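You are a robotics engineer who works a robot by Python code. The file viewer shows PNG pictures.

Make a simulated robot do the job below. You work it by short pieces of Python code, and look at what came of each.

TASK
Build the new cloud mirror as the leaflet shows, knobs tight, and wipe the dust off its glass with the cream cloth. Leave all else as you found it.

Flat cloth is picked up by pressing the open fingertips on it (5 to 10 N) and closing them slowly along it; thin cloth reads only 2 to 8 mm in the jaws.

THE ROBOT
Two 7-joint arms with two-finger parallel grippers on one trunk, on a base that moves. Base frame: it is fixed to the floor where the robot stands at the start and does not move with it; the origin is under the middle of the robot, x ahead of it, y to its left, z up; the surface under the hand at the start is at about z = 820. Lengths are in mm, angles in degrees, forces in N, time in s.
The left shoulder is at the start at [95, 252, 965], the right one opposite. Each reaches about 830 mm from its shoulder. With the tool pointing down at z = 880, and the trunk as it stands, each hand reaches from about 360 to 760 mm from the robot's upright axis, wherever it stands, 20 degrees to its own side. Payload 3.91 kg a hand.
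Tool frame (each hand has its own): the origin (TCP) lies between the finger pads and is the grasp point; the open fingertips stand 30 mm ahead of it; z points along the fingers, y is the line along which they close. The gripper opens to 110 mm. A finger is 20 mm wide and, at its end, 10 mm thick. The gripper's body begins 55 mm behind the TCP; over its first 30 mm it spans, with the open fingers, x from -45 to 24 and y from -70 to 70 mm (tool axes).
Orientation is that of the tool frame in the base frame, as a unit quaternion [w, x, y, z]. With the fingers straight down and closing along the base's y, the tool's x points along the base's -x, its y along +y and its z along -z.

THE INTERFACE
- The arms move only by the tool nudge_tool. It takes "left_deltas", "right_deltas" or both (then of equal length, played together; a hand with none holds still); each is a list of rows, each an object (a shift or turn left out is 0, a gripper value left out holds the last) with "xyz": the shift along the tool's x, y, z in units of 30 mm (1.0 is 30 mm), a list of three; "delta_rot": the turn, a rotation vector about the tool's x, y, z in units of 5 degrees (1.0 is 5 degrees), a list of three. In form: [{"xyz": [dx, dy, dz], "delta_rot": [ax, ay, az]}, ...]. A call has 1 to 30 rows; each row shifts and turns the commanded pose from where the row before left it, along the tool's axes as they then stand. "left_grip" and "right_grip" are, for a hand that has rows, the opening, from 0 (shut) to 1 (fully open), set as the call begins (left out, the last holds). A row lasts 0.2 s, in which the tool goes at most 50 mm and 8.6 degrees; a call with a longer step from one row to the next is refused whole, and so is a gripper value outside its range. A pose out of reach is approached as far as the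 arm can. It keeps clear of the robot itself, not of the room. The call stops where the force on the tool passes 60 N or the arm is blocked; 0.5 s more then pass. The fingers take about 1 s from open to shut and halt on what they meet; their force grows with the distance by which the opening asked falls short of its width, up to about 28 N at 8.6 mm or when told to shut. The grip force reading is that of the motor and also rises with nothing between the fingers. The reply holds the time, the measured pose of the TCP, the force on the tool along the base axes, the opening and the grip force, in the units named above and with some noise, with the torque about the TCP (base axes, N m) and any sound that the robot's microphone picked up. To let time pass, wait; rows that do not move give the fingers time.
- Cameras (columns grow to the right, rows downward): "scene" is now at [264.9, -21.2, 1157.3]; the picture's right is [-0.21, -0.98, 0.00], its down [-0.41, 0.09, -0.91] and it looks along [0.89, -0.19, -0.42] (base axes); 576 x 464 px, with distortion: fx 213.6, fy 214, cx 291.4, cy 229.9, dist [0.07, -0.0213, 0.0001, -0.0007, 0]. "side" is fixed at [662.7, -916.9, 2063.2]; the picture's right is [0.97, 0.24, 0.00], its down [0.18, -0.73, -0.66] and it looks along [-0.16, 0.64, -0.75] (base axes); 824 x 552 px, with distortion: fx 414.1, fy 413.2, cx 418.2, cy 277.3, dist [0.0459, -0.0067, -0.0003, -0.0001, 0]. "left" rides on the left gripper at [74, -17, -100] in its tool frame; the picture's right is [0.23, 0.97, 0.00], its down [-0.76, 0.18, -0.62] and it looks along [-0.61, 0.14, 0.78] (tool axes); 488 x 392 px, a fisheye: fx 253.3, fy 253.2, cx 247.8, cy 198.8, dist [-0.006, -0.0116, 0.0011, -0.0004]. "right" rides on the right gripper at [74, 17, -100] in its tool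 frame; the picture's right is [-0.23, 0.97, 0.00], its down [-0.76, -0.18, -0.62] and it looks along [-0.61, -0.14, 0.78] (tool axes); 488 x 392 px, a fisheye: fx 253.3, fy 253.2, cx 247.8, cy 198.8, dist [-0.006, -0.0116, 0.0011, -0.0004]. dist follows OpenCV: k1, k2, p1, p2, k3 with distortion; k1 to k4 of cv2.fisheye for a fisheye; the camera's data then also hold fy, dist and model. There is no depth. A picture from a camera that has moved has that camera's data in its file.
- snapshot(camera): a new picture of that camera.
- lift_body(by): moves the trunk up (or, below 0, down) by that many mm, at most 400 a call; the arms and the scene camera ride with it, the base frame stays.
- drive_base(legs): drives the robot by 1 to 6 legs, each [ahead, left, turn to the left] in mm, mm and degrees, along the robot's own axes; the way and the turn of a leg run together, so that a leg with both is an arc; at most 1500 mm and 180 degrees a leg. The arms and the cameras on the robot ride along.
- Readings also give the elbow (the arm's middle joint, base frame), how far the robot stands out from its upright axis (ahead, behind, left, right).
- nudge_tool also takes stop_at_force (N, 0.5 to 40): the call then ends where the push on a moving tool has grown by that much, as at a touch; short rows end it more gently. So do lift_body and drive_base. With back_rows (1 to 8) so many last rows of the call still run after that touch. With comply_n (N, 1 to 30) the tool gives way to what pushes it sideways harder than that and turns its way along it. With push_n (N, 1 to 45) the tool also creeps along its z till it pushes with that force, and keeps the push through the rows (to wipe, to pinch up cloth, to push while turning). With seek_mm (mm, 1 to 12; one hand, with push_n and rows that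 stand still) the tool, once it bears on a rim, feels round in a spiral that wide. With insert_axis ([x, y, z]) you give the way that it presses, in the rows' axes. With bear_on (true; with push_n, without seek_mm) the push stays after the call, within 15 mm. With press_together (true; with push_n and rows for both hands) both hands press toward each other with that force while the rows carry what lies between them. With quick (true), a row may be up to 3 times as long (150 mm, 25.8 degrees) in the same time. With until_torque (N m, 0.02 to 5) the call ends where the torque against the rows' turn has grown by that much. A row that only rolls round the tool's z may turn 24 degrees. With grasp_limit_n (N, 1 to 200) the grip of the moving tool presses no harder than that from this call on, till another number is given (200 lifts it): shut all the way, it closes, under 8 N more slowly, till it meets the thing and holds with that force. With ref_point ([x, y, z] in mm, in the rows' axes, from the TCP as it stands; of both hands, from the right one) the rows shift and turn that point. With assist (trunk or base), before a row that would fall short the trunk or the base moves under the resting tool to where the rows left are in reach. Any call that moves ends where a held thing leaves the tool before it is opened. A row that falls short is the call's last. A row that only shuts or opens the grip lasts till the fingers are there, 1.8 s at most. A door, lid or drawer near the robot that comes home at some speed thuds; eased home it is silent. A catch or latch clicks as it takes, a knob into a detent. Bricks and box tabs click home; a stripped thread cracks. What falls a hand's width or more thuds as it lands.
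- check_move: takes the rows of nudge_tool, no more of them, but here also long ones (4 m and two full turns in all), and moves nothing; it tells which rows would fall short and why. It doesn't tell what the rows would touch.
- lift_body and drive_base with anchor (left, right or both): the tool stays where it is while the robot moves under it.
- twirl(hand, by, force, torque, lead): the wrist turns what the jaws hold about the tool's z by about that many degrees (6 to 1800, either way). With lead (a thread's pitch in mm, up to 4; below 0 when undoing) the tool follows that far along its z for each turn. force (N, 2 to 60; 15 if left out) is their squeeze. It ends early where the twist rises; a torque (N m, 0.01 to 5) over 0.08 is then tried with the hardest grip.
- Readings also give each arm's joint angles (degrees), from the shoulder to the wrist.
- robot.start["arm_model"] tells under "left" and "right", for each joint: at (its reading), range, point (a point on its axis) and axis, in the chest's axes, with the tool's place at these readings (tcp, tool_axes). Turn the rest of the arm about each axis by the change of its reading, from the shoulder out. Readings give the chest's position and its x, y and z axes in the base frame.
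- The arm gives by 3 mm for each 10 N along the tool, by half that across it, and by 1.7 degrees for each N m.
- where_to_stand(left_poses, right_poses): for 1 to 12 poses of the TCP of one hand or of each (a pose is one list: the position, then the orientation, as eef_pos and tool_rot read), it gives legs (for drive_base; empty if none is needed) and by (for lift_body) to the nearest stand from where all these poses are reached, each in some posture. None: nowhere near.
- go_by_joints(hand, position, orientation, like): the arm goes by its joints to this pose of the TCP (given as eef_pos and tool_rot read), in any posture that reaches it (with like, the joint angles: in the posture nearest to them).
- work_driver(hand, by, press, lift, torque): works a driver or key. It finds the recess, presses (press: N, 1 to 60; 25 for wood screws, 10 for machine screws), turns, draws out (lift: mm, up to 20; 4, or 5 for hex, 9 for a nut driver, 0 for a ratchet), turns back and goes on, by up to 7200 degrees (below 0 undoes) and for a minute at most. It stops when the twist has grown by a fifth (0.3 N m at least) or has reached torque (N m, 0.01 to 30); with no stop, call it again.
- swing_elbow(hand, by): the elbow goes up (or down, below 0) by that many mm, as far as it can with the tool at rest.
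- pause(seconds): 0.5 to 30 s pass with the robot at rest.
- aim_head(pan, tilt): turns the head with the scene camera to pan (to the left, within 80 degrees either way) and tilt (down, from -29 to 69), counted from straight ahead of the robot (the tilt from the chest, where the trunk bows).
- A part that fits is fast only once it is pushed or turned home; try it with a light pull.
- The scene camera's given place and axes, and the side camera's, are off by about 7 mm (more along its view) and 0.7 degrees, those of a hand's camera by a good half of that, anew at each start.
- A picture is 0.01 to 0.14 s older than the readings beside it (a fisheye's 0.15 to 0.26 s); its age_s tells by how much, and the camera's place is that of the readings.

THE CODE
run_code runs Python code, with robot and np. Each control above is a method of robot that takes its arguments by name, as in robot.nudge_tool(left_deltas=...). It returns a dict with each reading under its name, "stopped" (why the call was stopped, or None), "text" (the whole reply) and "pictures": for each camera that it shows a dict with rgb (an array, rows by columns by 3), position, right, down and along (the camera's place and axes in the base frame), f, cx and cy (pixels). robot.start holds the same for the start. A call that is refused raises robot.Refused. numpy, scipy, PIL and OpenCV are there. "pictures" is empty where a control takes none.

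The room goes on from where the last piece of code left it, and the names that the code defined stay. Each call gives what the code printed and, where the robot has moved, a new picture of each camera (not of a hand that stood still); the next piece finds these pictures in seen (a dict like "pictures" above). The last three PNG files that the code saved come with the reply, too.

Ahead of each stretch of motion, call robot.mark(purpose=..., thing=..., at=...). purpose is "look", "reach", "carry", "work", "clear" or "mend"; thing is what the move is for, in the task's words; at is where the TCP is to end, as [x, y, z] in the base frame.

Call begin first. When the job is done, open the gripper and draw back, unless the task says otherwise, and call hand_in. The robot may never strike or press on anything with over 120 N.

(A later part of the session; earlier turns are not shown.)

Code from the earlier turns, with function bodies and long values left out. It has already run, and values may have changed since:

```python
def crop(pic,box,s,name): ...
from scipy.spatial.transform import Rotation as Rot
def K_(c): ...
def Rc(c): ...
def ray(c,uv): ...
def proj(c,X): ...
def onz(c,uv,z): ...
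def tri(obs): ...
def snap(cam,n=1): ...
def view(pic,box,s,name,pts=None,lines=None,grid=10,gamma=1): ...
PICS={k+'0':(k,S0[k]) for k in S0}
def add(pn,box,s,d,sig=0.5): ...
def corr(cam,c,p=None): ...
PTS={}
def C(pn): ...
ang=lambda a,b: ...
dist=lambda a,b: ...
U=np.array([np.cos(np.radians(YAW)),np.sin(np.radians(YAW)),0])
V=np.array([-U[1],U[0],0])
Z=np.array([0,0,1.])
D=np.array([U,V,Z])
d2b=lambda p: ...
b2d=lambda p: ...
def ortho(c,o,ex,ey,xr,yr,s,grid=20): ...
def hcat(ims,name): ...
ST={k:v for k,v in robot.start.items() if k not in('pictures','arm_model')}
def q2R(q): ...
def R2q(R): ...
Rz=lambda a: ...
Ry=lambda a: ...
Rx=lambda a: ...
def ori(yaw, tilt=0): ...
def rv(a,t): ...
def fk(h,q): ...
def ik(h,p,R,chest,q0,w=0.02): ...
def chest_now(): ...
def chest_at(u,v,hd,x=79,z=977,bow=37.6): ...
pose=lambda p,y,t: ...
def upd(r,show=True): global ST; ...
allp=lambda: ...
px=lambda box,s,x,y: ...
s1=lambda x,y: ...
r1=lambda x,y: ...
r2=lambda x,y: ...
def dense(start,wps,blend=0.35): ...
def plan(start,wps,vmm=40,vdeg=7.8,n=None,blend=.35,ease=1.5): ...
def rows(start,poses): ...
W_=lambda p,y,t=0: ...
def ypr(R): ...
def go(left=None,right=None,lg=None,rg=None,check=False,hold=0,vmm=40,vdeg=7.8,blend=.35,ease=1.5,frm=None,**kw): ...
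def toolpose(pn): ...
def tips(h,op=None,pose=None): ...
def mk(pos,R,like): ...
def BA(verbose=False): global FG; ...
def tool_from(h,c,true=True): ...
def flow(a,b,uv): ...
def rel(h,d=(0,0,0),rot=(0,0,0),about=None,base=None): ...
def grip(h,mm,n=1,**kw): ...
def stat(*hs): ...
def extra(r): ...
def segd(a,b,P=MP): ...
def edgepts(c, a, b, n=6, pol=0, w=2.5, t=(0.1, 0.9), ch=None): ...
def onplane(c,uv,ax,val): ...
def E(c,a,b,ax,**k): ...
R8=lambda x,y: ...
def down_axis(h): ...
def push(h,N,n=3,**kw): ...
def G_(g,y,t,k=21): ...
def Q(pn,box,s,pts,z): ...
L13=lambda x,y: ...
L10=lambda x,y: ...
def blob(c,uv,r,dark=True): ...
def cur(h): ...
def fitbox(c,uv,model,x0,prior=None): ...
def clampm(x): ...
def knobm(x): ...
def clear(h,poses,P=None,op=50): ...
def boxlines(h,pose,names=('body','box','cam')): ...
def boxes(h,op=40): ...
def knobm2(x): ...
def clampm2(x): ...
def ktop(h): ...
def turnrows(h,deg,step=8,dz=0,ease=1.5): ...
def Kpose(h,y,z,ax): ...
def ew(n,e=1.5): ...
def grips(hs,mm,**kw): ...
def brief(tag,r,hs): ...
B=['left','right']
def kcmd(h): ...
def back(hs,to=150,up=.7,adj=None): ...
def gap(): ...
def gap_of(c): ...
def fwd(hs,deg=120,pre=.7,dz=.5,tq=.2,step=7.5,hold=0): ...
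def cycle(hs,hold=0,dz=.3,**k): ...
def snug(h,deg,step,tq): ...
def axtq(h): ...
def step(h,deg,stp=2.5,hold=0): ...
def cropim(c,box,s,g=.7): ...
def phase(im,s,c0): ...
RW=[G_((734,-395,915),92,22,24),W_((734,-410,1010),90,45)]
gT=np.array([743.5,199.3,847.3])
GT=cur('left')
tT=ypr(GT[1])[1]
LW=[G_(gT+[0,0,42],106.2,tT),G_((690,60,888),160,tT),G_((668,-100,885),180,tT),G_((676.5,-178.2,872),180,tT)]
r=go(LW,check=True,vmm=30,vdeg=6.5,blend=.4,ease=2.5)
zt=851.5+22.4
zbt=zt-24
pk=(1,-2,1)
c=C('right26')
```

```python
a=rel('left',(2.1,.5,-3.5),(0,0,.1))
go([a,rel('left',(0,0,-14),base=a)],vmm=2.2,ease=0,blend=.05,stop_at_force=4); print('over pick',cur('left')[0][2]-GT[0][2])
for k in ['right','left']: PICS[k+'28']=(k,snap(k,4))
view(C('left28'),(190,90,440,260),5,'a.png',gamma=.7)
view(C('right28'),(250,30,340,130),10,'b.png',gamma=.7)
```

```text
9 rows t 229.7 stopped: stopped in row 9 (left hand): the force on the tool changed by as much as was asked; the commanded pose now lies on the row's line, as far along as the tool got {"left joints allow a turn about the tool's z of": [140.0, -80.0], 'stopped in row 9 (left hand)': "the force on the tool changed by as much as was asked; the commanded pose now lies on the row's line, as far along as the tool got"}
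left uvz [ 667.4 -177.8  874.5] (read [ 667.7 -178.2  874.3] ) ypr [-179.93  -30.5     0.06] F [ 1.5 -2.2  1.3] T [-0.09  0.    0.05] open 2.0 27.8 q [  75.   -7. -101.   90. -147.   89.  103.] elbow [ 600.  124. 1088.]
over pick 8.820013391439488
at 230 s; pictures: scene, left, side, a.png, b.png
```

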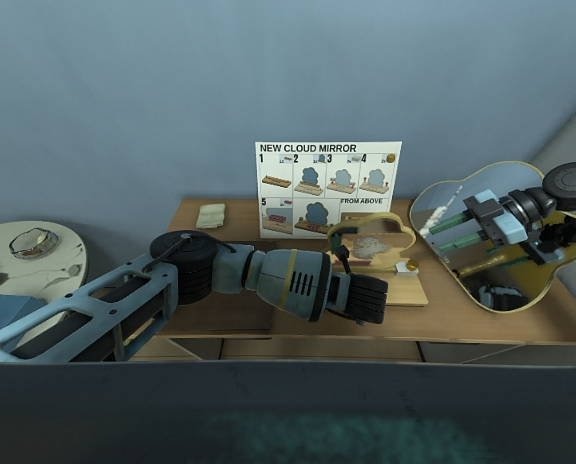

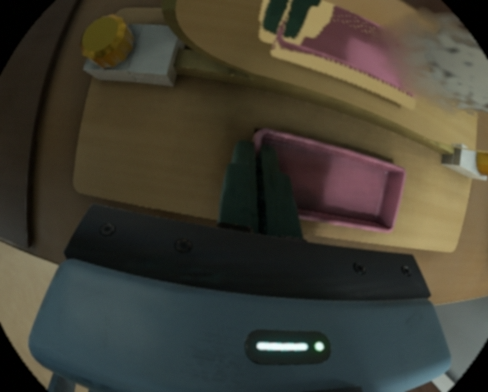

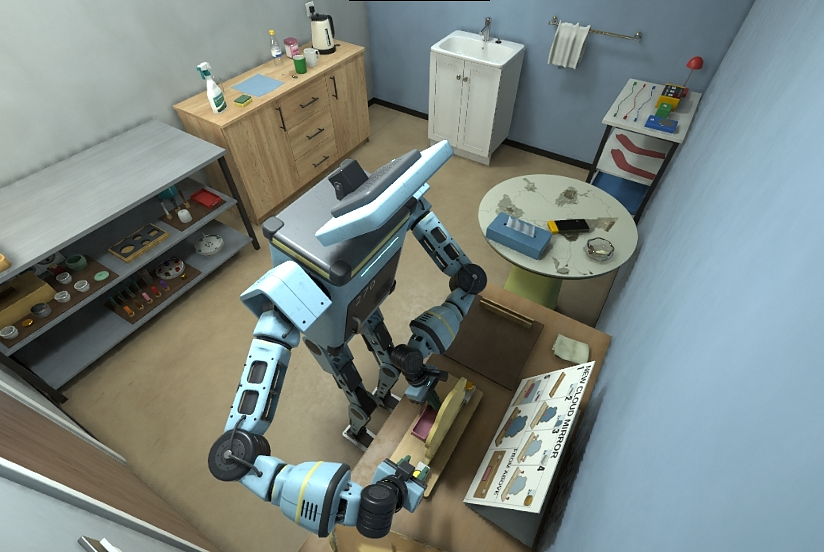

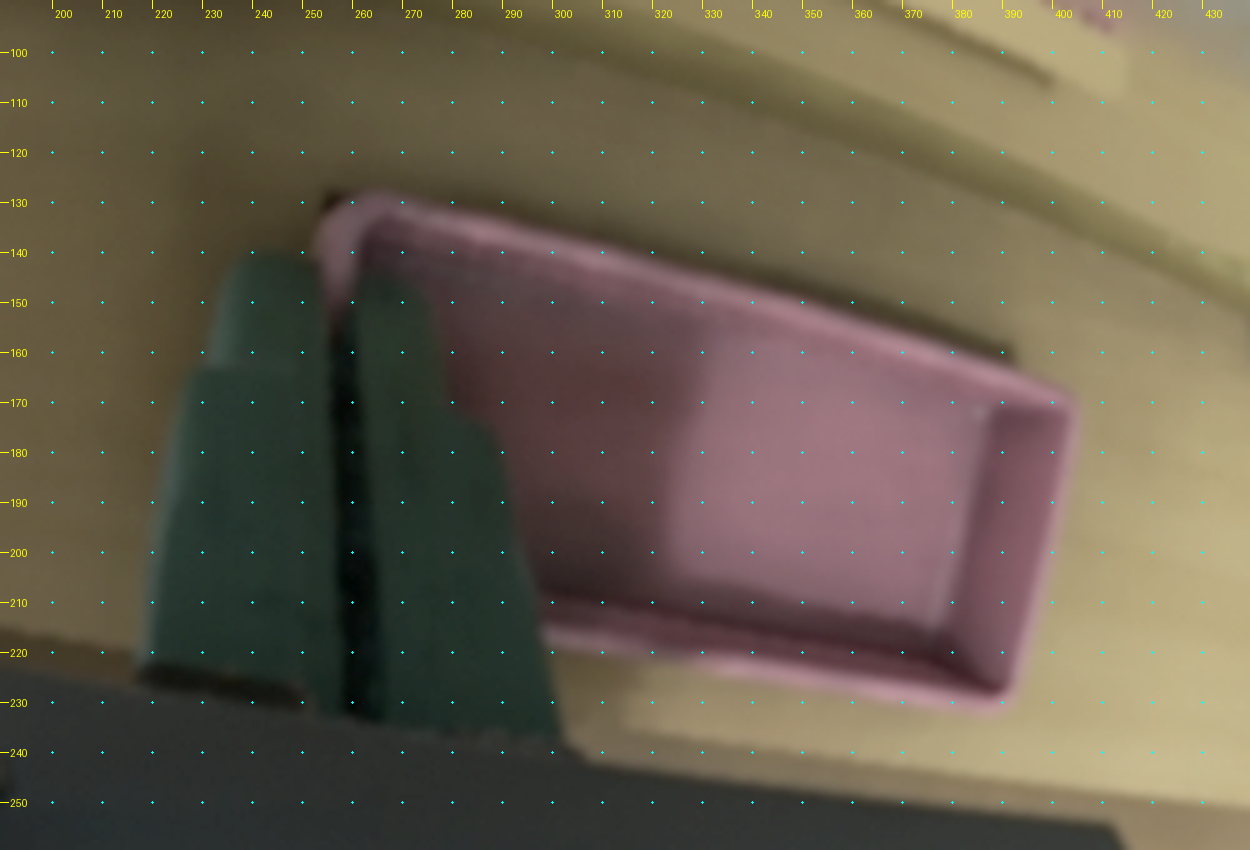

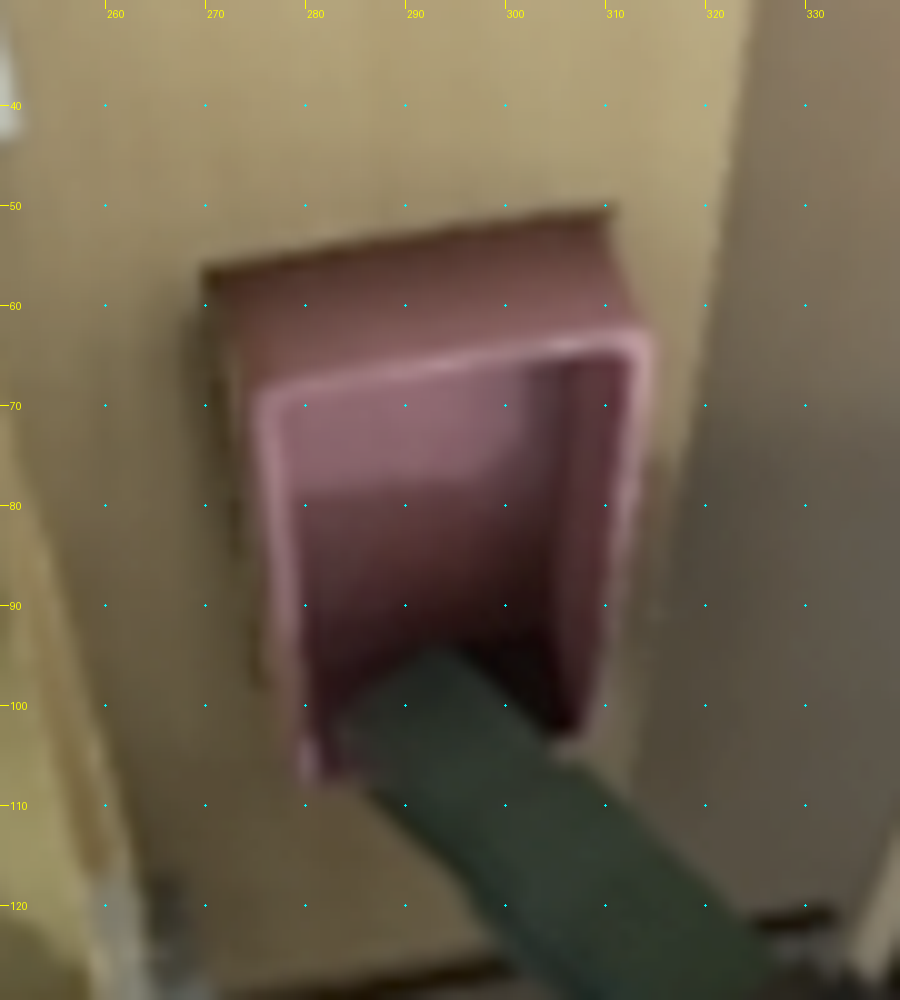

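```python
robot.mark(purpose='work',thing='pink tray, pressed home',at=cur('left')[0].round().tolist())
push('left',7,3)
view(C('left26'),(0,50,100,185),7,'a.png',gamma=.8)
view(C('left15'),(10,0,130,70),8,'b.png',gamma=.8)
hcat([ortho(C(p),830*Z,V,U,(330,160),(1060,880),3.5,20) for p in ['left2','side0','scene2']],'c.png')
print('desk right corner',b2d(onz(*r1(122,47),822)),b2d(onz(*r2(57,178),822)))
```

```text
t 230.4 stopped: None {'left_mean force': [0.97, -2.15, 5.03], 'right_mean force': [0.09, -0.11, 0.14], "left joints allow a turn about the tool's z of": [140.0, -80.0]}
left uvz [ 667.3 -177.8  874.4] (read [ 667.6 -178.2  874.2] ) ypr [-179.89  -30.61    0.15] F [ 1.5 -1.3  8.9] T [-0.04 -0.01  0.  ] open 2.0 28.4 q [  75.   -7. -101.   90. -147.   89.  103.] elbow [ 603.  127. 1088.]
desk right corner [ 562.26 -800.17  822.  ] [ 562.78 -803.54  822.  ]
at 230 s; pictures: scene, side, a.png, b.png, c.png
```

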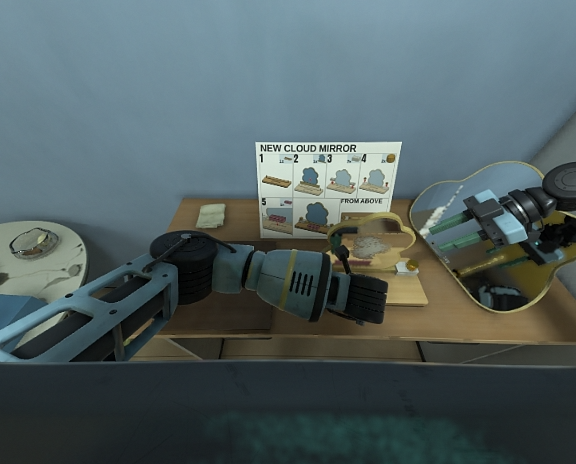

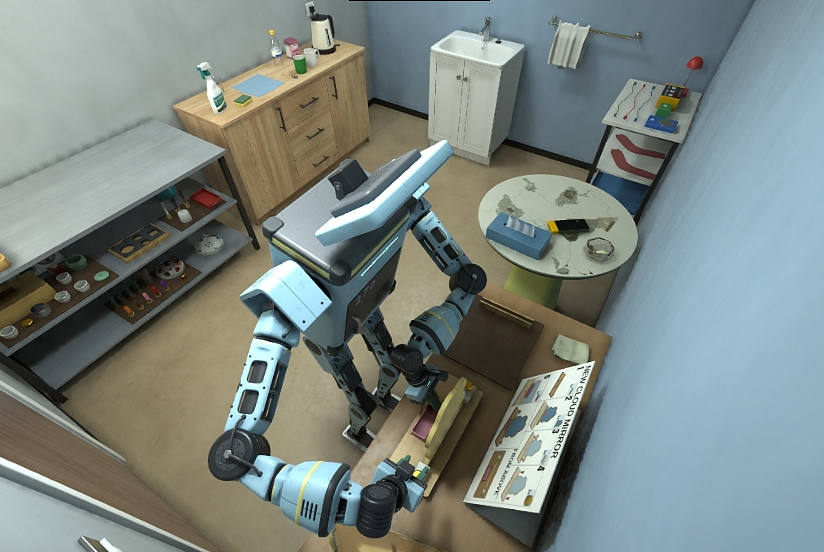

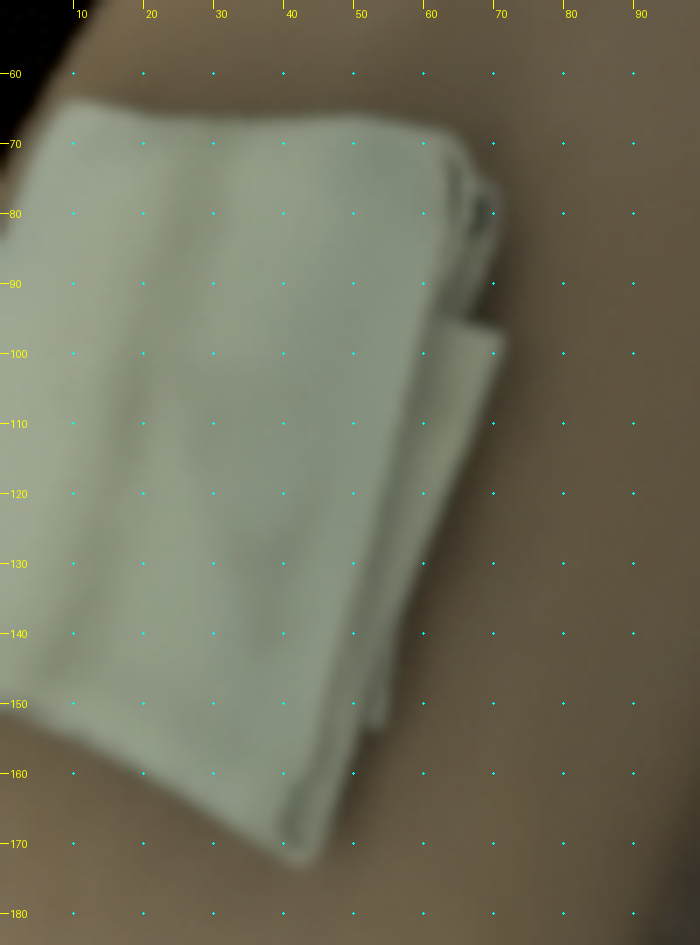

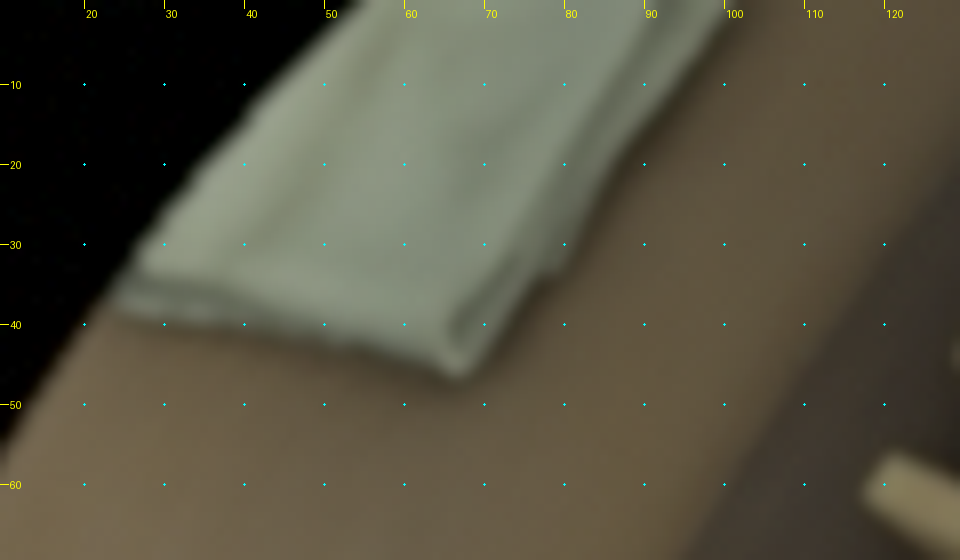

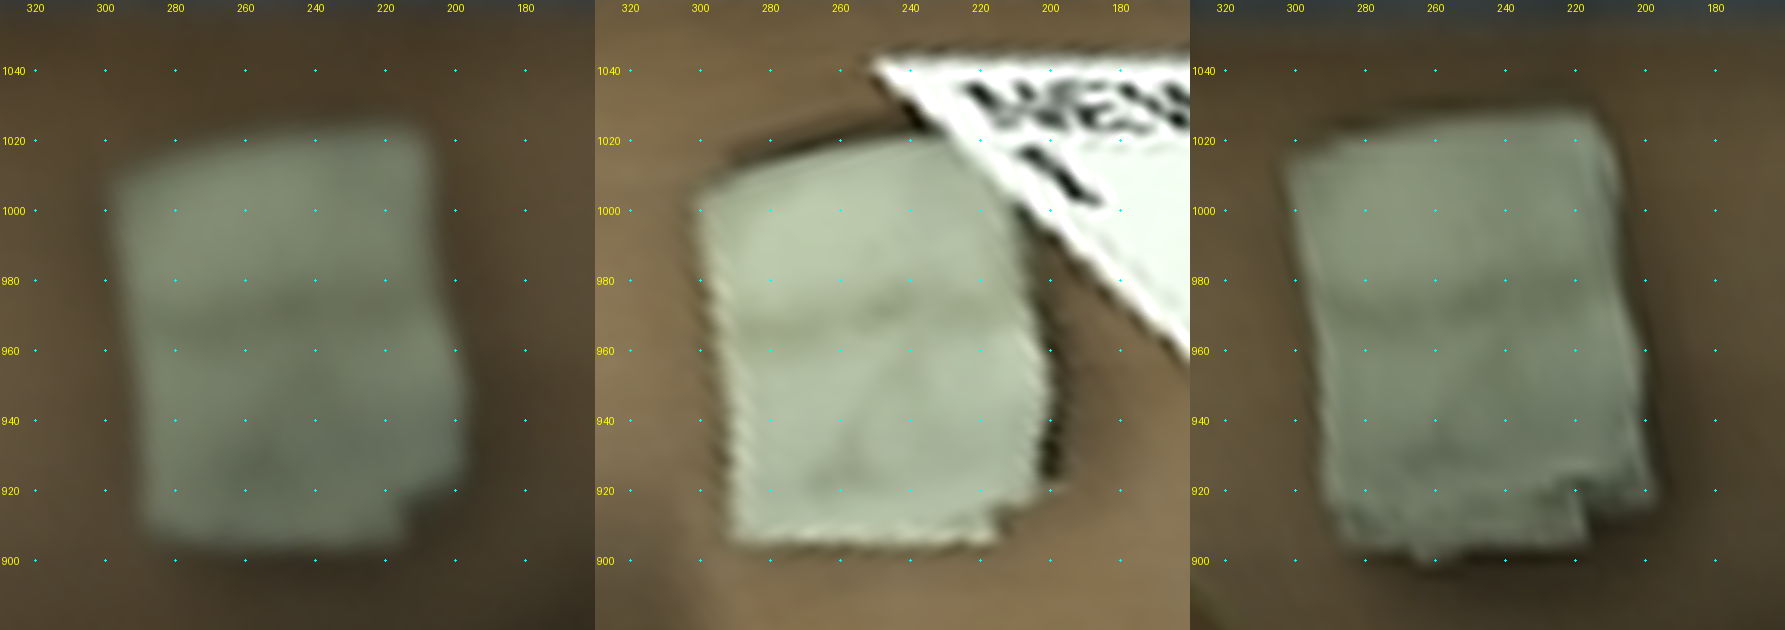

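```python
RWIPE=D.T@np.array([[0,0,-1],[-1,0,0],[0,1,0.]])@D   # cloth's underside -> +u, its far end -> right
def WP(u,v,z,t=-30,k=24):
    R=RWIPE@ori(180,t); return d2b([u,v,z])-k*R[:,2],R
print(b2d(WP(718,-245,960)[1].T))
gC=np.array([964,248,836])
for t in (-30,-36):
    for nm,P_ in [('pick',G_(gC,186.3,t,24)),('L',WP(715,-205,960,t)),('R',WP(715,-275,945,t)),('Rup',WP(715,-275,985,t)),('back',WP(670,-230,960,t))]:
        for q0 in ([80,10,-95,60,-100,60,20.],[60,0,-80,90,-150,60,90.]):
            q,e,pts=ik('left',*P_,chest_now(),np.array(q0)); print(t,nm,q.round(),round(e,1),b2d(pts[3]).round(),b2d(pts[5]).round())
    LW=[rel('left',(-12,0,35)),G_((660,60,925),182,t),G_((900,240,930),186,t,24),G_(gC+[0,0,50],186.3,t,24),G_(gC,186.3,t,24),G_(gC+[0,0,80],186.3,t,24),WP(720,80,980,t),WP(680,-205,970,t),WP(715,-205,960,t),WP(715,-275,945,t),WP(715,-275,985,t)]
    go(LW,check=True,vmm=90,vdeg=14,blend=.05)
```

```text
[[-0.5  -0.87 -0.  ]
 [ 0.    0.   -1.  ]
 [ 0.87 -0.5  -0.  ]]
-30 pick [  82.   32.  -94.   58. -121.   46.   47.] 0.0 [ 592.  344. 1136.] [ 858.  236. 1021.]
-30 pick [  81.   32.  -92.   58. -121.   46.   47.] 0.1 [ 591.  344. 1133.] [ 858.  236. 1021.]
-30 L [ 112.  -23. -138.  105. -164.   89.   52.] 62.4 [ 611.   46. 1268.] [ 524. -124. 1026.]
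-30 L [ 112.  -23. -138.  105. -164.   89.   52.] 62.4 [ 611.   46. 1268.] [ 524. -124. 1026.]
-30 R [ 105.  -23. -130.   94. -164.   79.   39.] 76.8 [ 611.   44. 1237.] [ 536. -176. 1034.]
-30 R [ 105.  -23. -130.   94. -164.   79.   39.] 76.8 [ 611.   44. 1237.] [ 536. -176. 1034.]
-30 Rup [ 110.  -23. -129.   98. -164.   81.   41.] 63.2 [ 610.   43. 1263.] [ 533. -174. 1059.]
-30 Rup [ 110.  -23. -129.   98. -164.   81.   41.] 63.2 [ 610.   43. 1263.] [ 533. -174. 1059.]
-30 back [ 109.  -23. -132.  108. -164.   92.   46.] 68.3 [ 611.   44. 1254.] [ 488. -138. 1038.]
-30 back [ 109.  -23. -132.  108. -164.   92.   46.] 68.3 [ 611.   44. 1254.] [ 488. -138. 1038.]
24 rows: left hand would fall short: row 13, 14, 15, 16, 17, 18, 19, 20, 21, 22, 23, 24 (row 13: joint 5 at its end (1 is at the shoulder); short by 17.0 mm and 7.0 degrees; another posture of the arm reaches the last pose; with assist the robot looks for a place from which the rows are in reach)
-36 pick [  81.   34.  -94.   63. -132.   42.   57.] 0.0 [ 583.  357. 1132.] [ 839.  234. 1009.]
-36 pick [  81.   34.  -95.   63. -132.   42.   57.] 0.0 [ 583.  357. 1132.] [ 839.  234. 1009.]
-36 L [ 114.  -23. -138.  107. -164.   85.   53.] 73.9 [ 610.   46. 1283.] [ 528. -118. 1034.]
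-36 L [ 114.  -23. -138.  107. -164.   85.   53.] 73.9 [ 610.   46. 1283.] [ 528. -118. 1034.]
-36 R [ 108.  -23. -131.   95. -164.   75.   40.] 83.1 [ 612.   44. 1249.] [ 542. -171. 1039.]
-36 R [ 108.  -23. -131.   95. -164.   75.   40.] 83.1 [ 612.   44. 1249.] [ 542. -171. 1039.]
-36 Rup [ 113.  -23. -130.   99. -164.   77.   42.] 69.8 [ 609.   43. 1278.] [ 538. -168. 1064.]
-36 Rup [ 113.  -23. -130.   99. -164.   77.   42.] 69.8 [ 609.   43. 1278.] [ 538. -168. 1064.]
-36 back [ 112.  -23. -133.  109. -164.   88.   47.] 76.5 [ 610.   44. 1270.] [ 493. -131. 1045.]
-36 back [ 112.  -23. -133.  109. -164.   88.   47.] 76.5 [ 610.   44. 1270.] [ 493. -131. 1045.]
24 rows: left hand would fall short: row 12, 13, 14, 15, 16, 17, 18, 19, 20, 21, 22, 23, 24 (row 12: joint 5 at its end (1 is at the shoulder); short by 8.0 mm and 3.0 degrees; another posture of the arm reaches the last pose; with assist the robot looks for a place from which the rows are in reach)
at 230 s; pictures: scene, side
```

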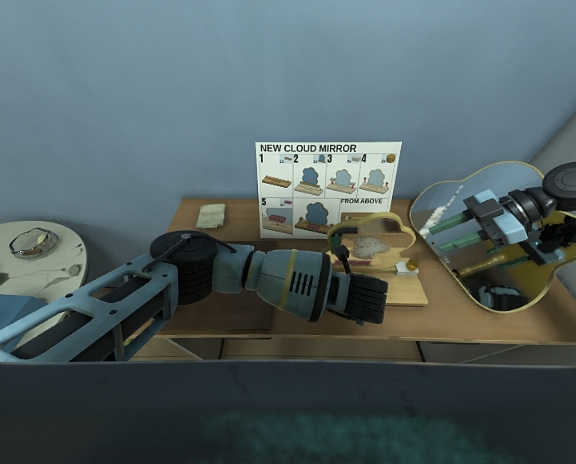

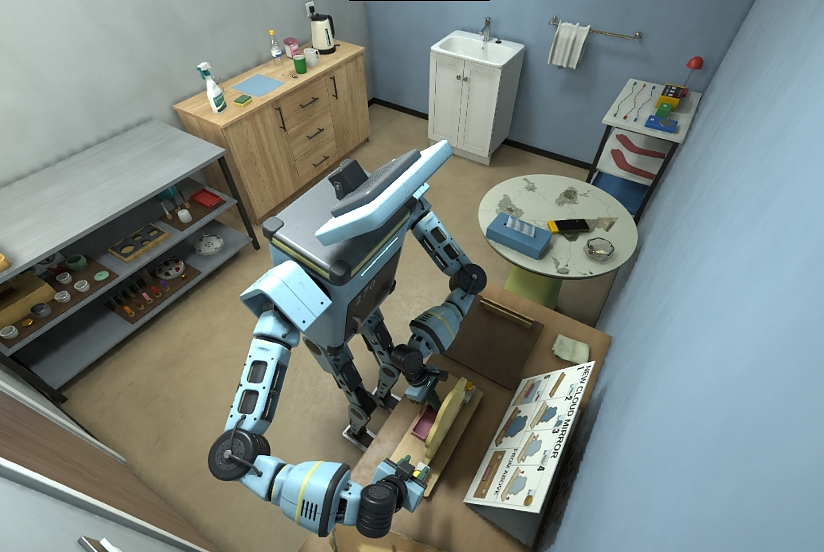

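```python
def WP(u,v,z,t=-30,rho=0,k=24):
    R=Rot.from_rotvec(np.radians(rho)*U).as_matrix()@RWIPE@ori(180,t); return d2b([u,v,z])-k*R[:,2],R
q,e,pts=ik('left',*G_(gC,186.3,-30,24),chest_now(),np.array([80,30,-95,60,60,-45,-130.])); print('pick',q.round(),e)
for nm,ch in [('here',chest_now()),('220,-160',chest_at(220,-160,0,1,1246,12)),('293,-160',chest_at(293,-160,0,1,1246,12)),('240,-100,-15',chest_at(240,-100,-15,1,1246,12))]:
    for rho in (0,25):
        for n2,P_ in [('L',WP(680,-205,985,-30,rho)),('R',WP(700,-275,945,-30,rho))]:
            q,e,pts=ik('left',*P_,ch,np.array([50,0,-70,90,-30,-60,-100.])); print(nm,rho,n2,q.round(),round(e,1),b2d(pts[3]).round(),b2d(pts[5]).round())
    q,e,pts=ik('right',*W_((734.5,-332,1012),90,45),ch,np.array(ST['right_joint angles'])); print('   right',q.round(),round(e,1),b2d(pts[3]).round())
Rh=W_((734.5,-332,1012),90,45)
f=lambda P:list(P[0])+R2q(P[1])
print(robot.where_to_stand(left_poses=[f(WP(680,-205,985)),f(WP(700,-275,945)),f(WP(720,-275,985))],right_poses=[f(Rh)])['text'])
```

```text
pick [  80.   32.  -89.   58.   57.  -47. -134.] 0.013070311025927452
here 0 L [  76.    1. -117.  107.  -35.  -87. -165.] 0.0 [ 606.  174. 1081.] [495. -98. 985.]
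here 0 R [  66.   -8. -111.   86.  -40.  -76. -165.] 0.0 [ 569.  121. 1039.] [ 515. -168.  945.]
here 25 L [  98.  -11. -127.  111.   -3.  -93. -168.] 0.0 [ 633.  108. 1202.] [ 495. -108. 1030.]
here 25 R [  89.  -18. -126.   91.   -5.  -84. -172.] 0.0 [ 609.   67. 1153.] [ 515. -178.  990.]
   right [ 57.  62. -47. 100. 111. -73. -65.] 0.0 [ 454. -594. 1132.]
220,-160 0 L [  81.   20. -117.  112.  -40.  -75. -158.] 0.0 [ 536.  180. 1114.] [495. -98. 985.]
220,-160 0 R [  74.    8. -114.   94.  -40.  -70. -156.] 0.0 [ 530.  111. 1076.] [ 515. -168.  945.]
220,-160 25 L [ 104.    7. -134.  117.  -12.  -82. -163.] 0.0 [ 574.  110. 1233.] [ 495. -108. 1030.]
220,-160 25 R [  95.   -2. -130.  100.  -11.  -76. -166.] 0.0 [ 568.   58. 1182.] [ 515. -178.  990.]
   right [ 70.  43. -58.  87. 104. -72. -58.] 0.0 [ 469. -622. 1118.]
293,-160 0 L [  75.   20. -118.  121.  -44.  -84. -166.] 0.0 [ 593.  178. 1081.] [495. -98. 985.]
293,-160 0 R [  70.    8. -115.  104.  -43.  -80. -163.] 0.0 [ 588.  112. 1052.] [ 515. -168.  945.]
293,-160 25 L [ 101.    3. -135.  126.  -12.  -96. -165.] 0.0 [ 647.   88. 1215.] [ 495. -108. 1030.]
293,-160 25 R [  92.   -4. -131.  109.  -12.  -89. -169.] 0.0 [ 636.   44. 1167.] [ 515. -178.  990.]
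   right [ 63.  53. -56. 106. 102. -66. -50.] 0.0 [ 497. -662. 1117.]
240,-100,-15 0 L [  75.   23. -113.  117.  -39.  -90. -164.] 0.0 [ 620.  165. 1087.] [495. -98. 985.]
240,-100,-15 0 R [  72.   11. -112.   98.  -37.  -84. -160.] 0.0 [ 607.  101. 1066.] [ 515. -168.  945.]
240,-100,-15 25 L [ 103.    7. -134.  121.   -4.  -98. -161.] 0.0 [ 652.   71. 1227.] [ 495. -108. 1030.]
240,-100,-15 25 R [  95.    0. -130.  103.   -4.  -90. -165.] 0.0 [ 636.   32. 1181.] [ 515. -178.  990.]
   right [ 79.  28. -65.  69. 108. -79. -71.] 0.0 [ 438. -550. 1132.]
legs: []
by: -100.0
at 230 s; pictures: scene, side
```

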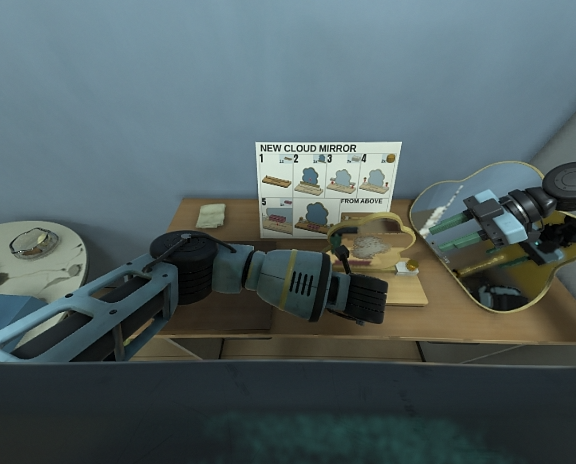

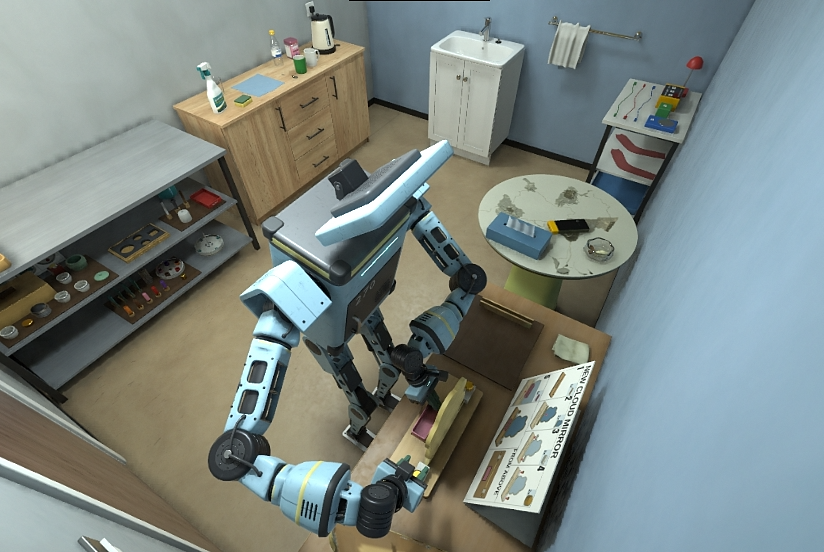

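```python
gC=np.array([964,248,837.])
LW=[G_((665,-176,905),180,-30),G_((660,-40,925),165,-26),G_((780,190,935),90,0,24),G_(gC+[-25,-3,62],6.3,28,24)]
print(clear('left',plan(cur('left'),LW,10,2),op=110))
go(LW+[G_(gC,6.3,28,24)],check=True,vmm=60,vdeg=12)
r=go(LW,check=True,vdeg=8.3)
if 'every row' in r['text']:
    robot.mark(purpose='clear',thing='pink tray',at=LW[0][0].round().tolist())
    grip('left',18)
    robot.mark(purpose='reach',thing='cream cloth',at=G_(gC,6.3,28,24)[0].round().tolist())
    go(LW,lg=110,vdeg=8.3,hold=2)
    for k in ['scene','right','left','side']: PICS[k+'29']=(k,snap(k,4))
    view(C('left29'),(120,60,380,240),6,'a.png',gamma=.8)
    view(C('scene29'),(280,205,440,315),8,'c.png',gamma=.8)
```

```text
{'body': 69, 'box': 111, 'wrist': 75, 'cam': 25, 'fingers': 38}
19 rows: every row is in reach
26 rows: every row is in reach
t 231.4 stopped: None {'left_mean force': [0.14, 0.32, 0.48], 'right_mean force': [0.04, 0.07, -0.03], "left joints allow a turn about the tool's z of": [140.0, -80.0]}
left uvz [ 667.3 -177.8  874.4] (read [ 667.6 -178.1  874.2] ) ypr [-179.88  -30.53    0.14] F [ 0.1 -0.5  0.8] T [0.   0.03 0.01] open 17.8 0.1 q [  75.   -7. -101.   90. -147.   89.  103.] elbow [ 602.  124. 1089.]
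26 rows t 237.1 stopped: None {'left_mean force': [0.36, 0.12, -0.5], 'right_mean force': [-0.2, 0.0, 0.52], "left joints allow a turn about the tool's z of": [50.0, -330.0]}
left uvz [928.7 242.8 918.1] (read [928.7 243.6 918.4] ) ypr [ 5.88 27.86  0.85] F [-1.  -1.2 -0.1] T [-0.03  0.02 -0.02] open 109.6 0.1 q [  97.   37. -111.   72. -112.   48. -125.] elbow [ 591.  368. 1205.]
at 237 s; pictures: scene, left, side, a.png, c.png
```

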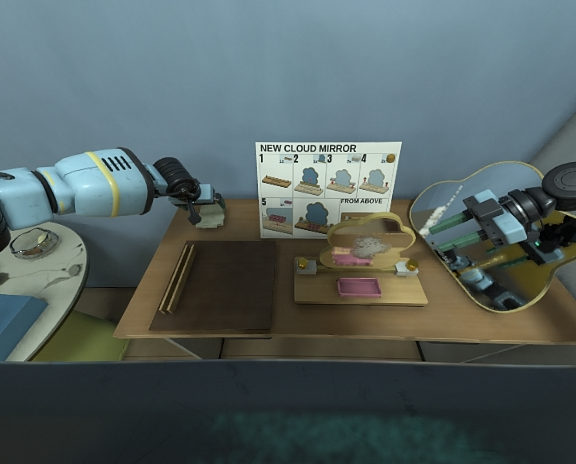

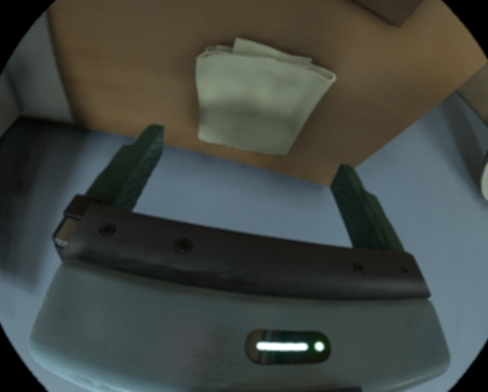

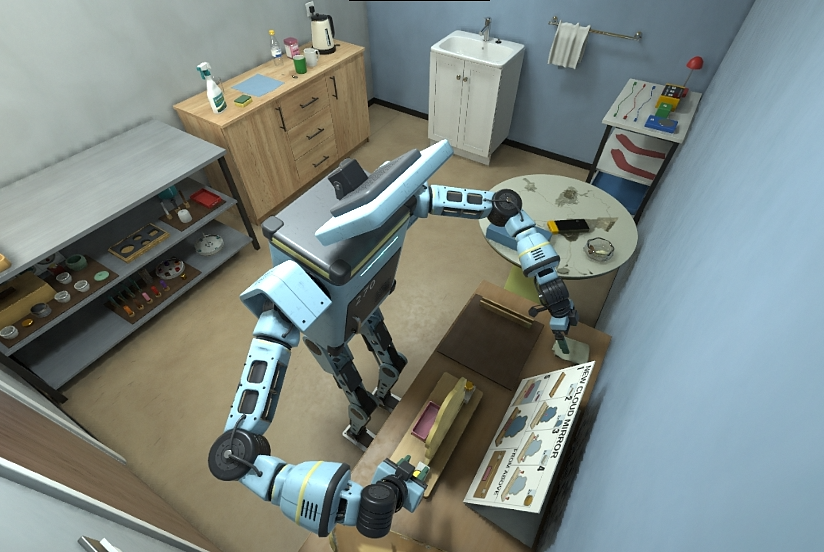

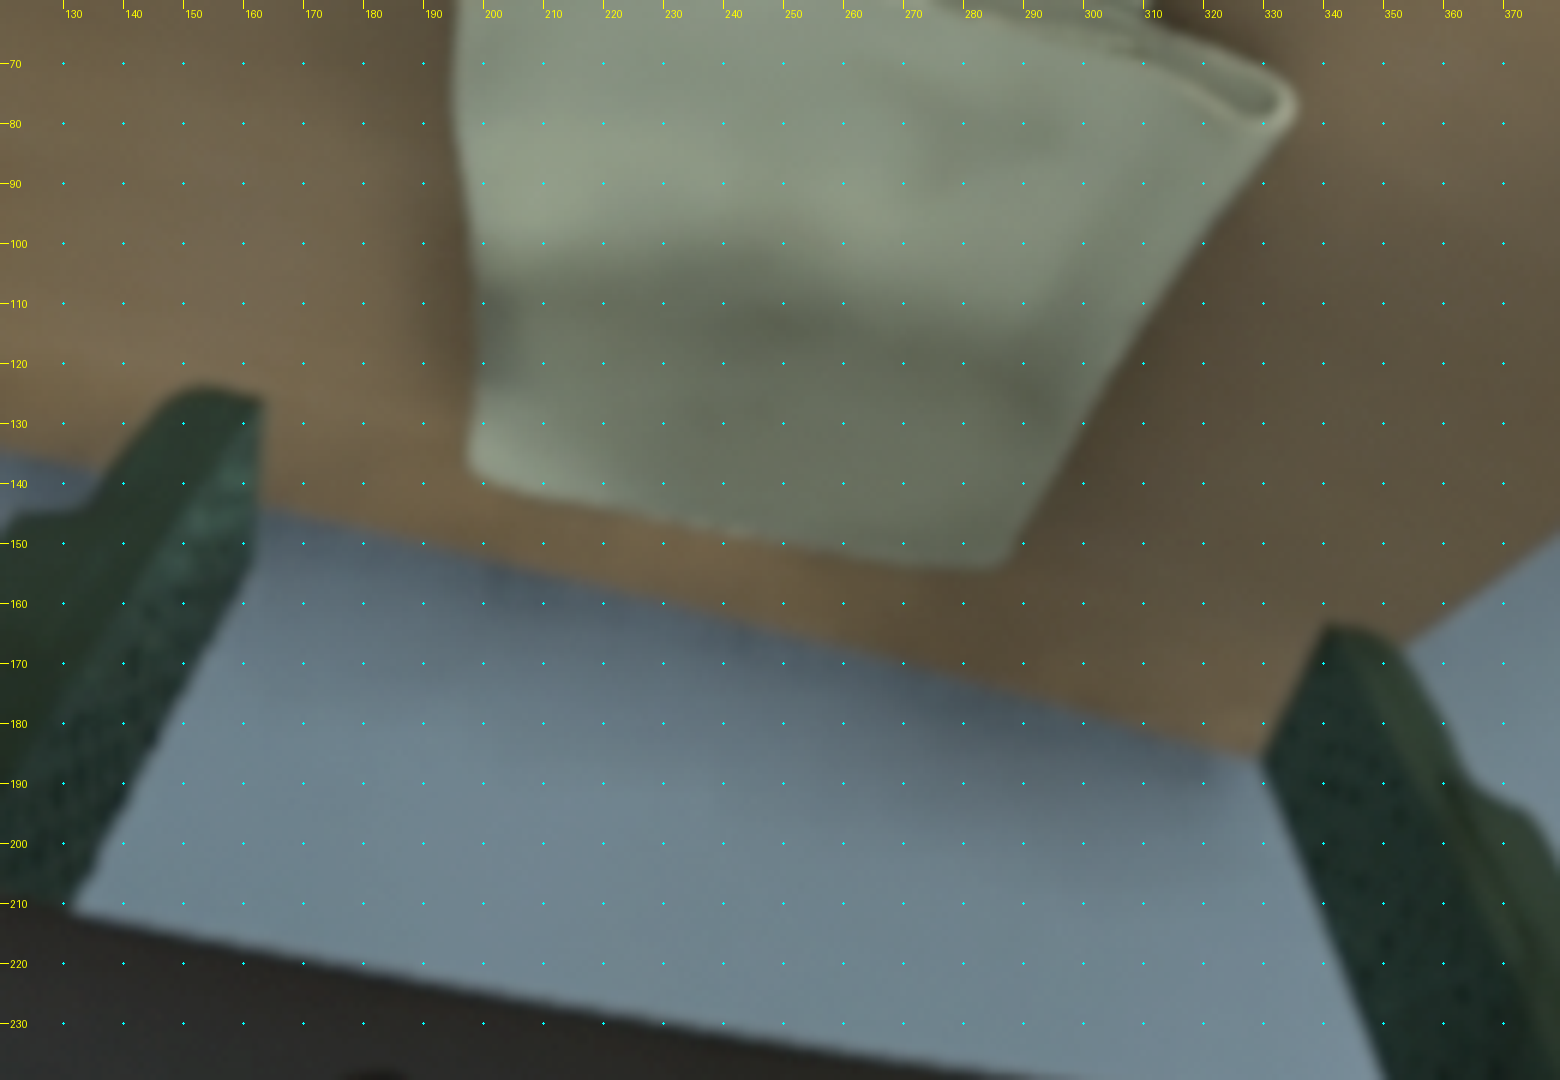

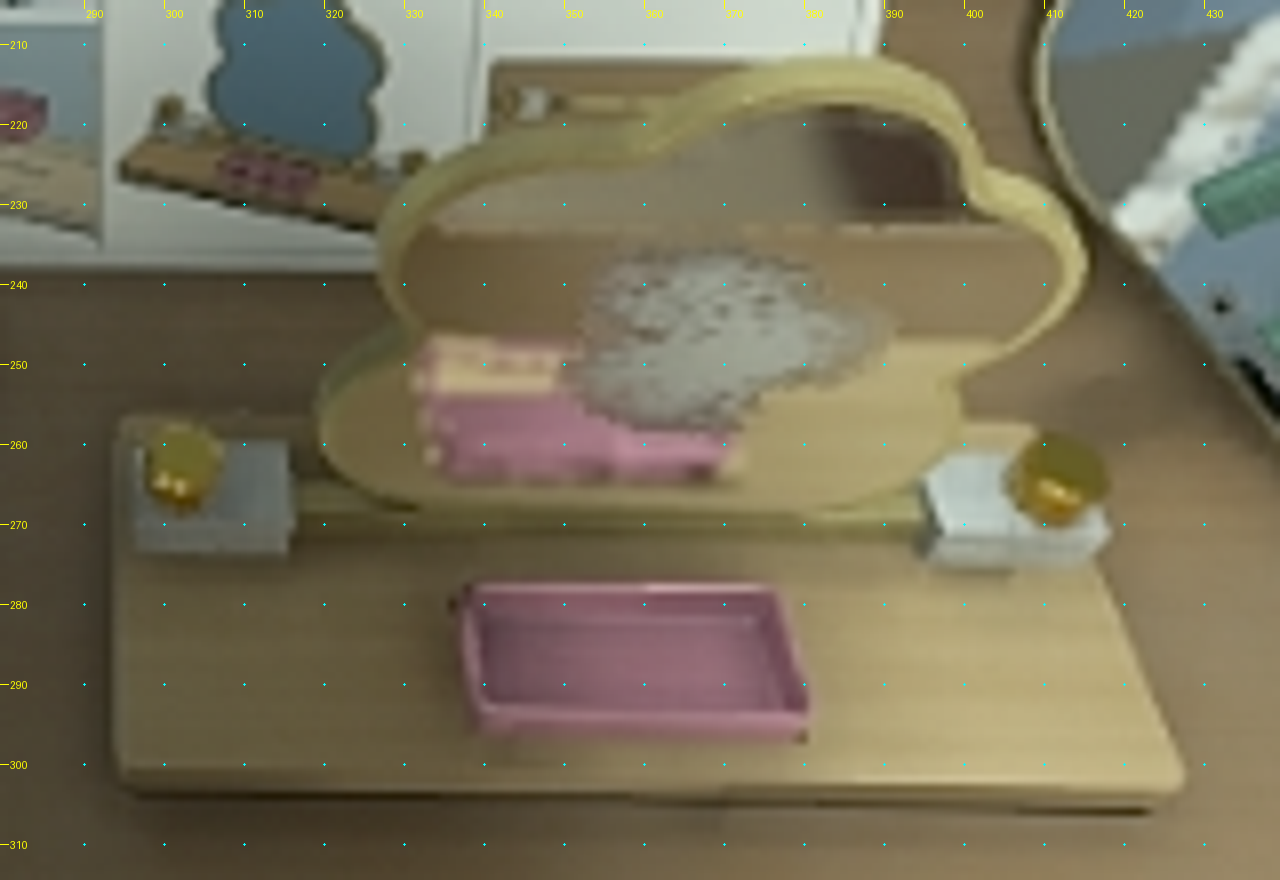

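```python
view(C('left29'),(180,25,350,165),8,'a.png',gamma=.8)
for z in (830,838):
    hcat([ortho(C(p),z*Z,V,U,(320,180),(1050,885),3.5,20) for p in ['left2','left26','left29']],'z%d.png'%z)
X,e=tri([(C('left29'),px((120,60),6,1262,762)),(C('left2'),px((130,110),6,1185,502)),(C('scene2'),px((80,180),7,684,67))]); print(b2d(X),e)
print(b2d(C('left29')['position']),b2d(C('left26')['position']))
```

```text
[1065.44  387.08  822.14] [[0.1, 0.8], [0.3, 0.2], [0.5, 0.4]]
[820.24 210.12 975.16] [ 762.08  204.55 1025.34]
at 237 s; pictures: a.png, z830.png, z838.png
```

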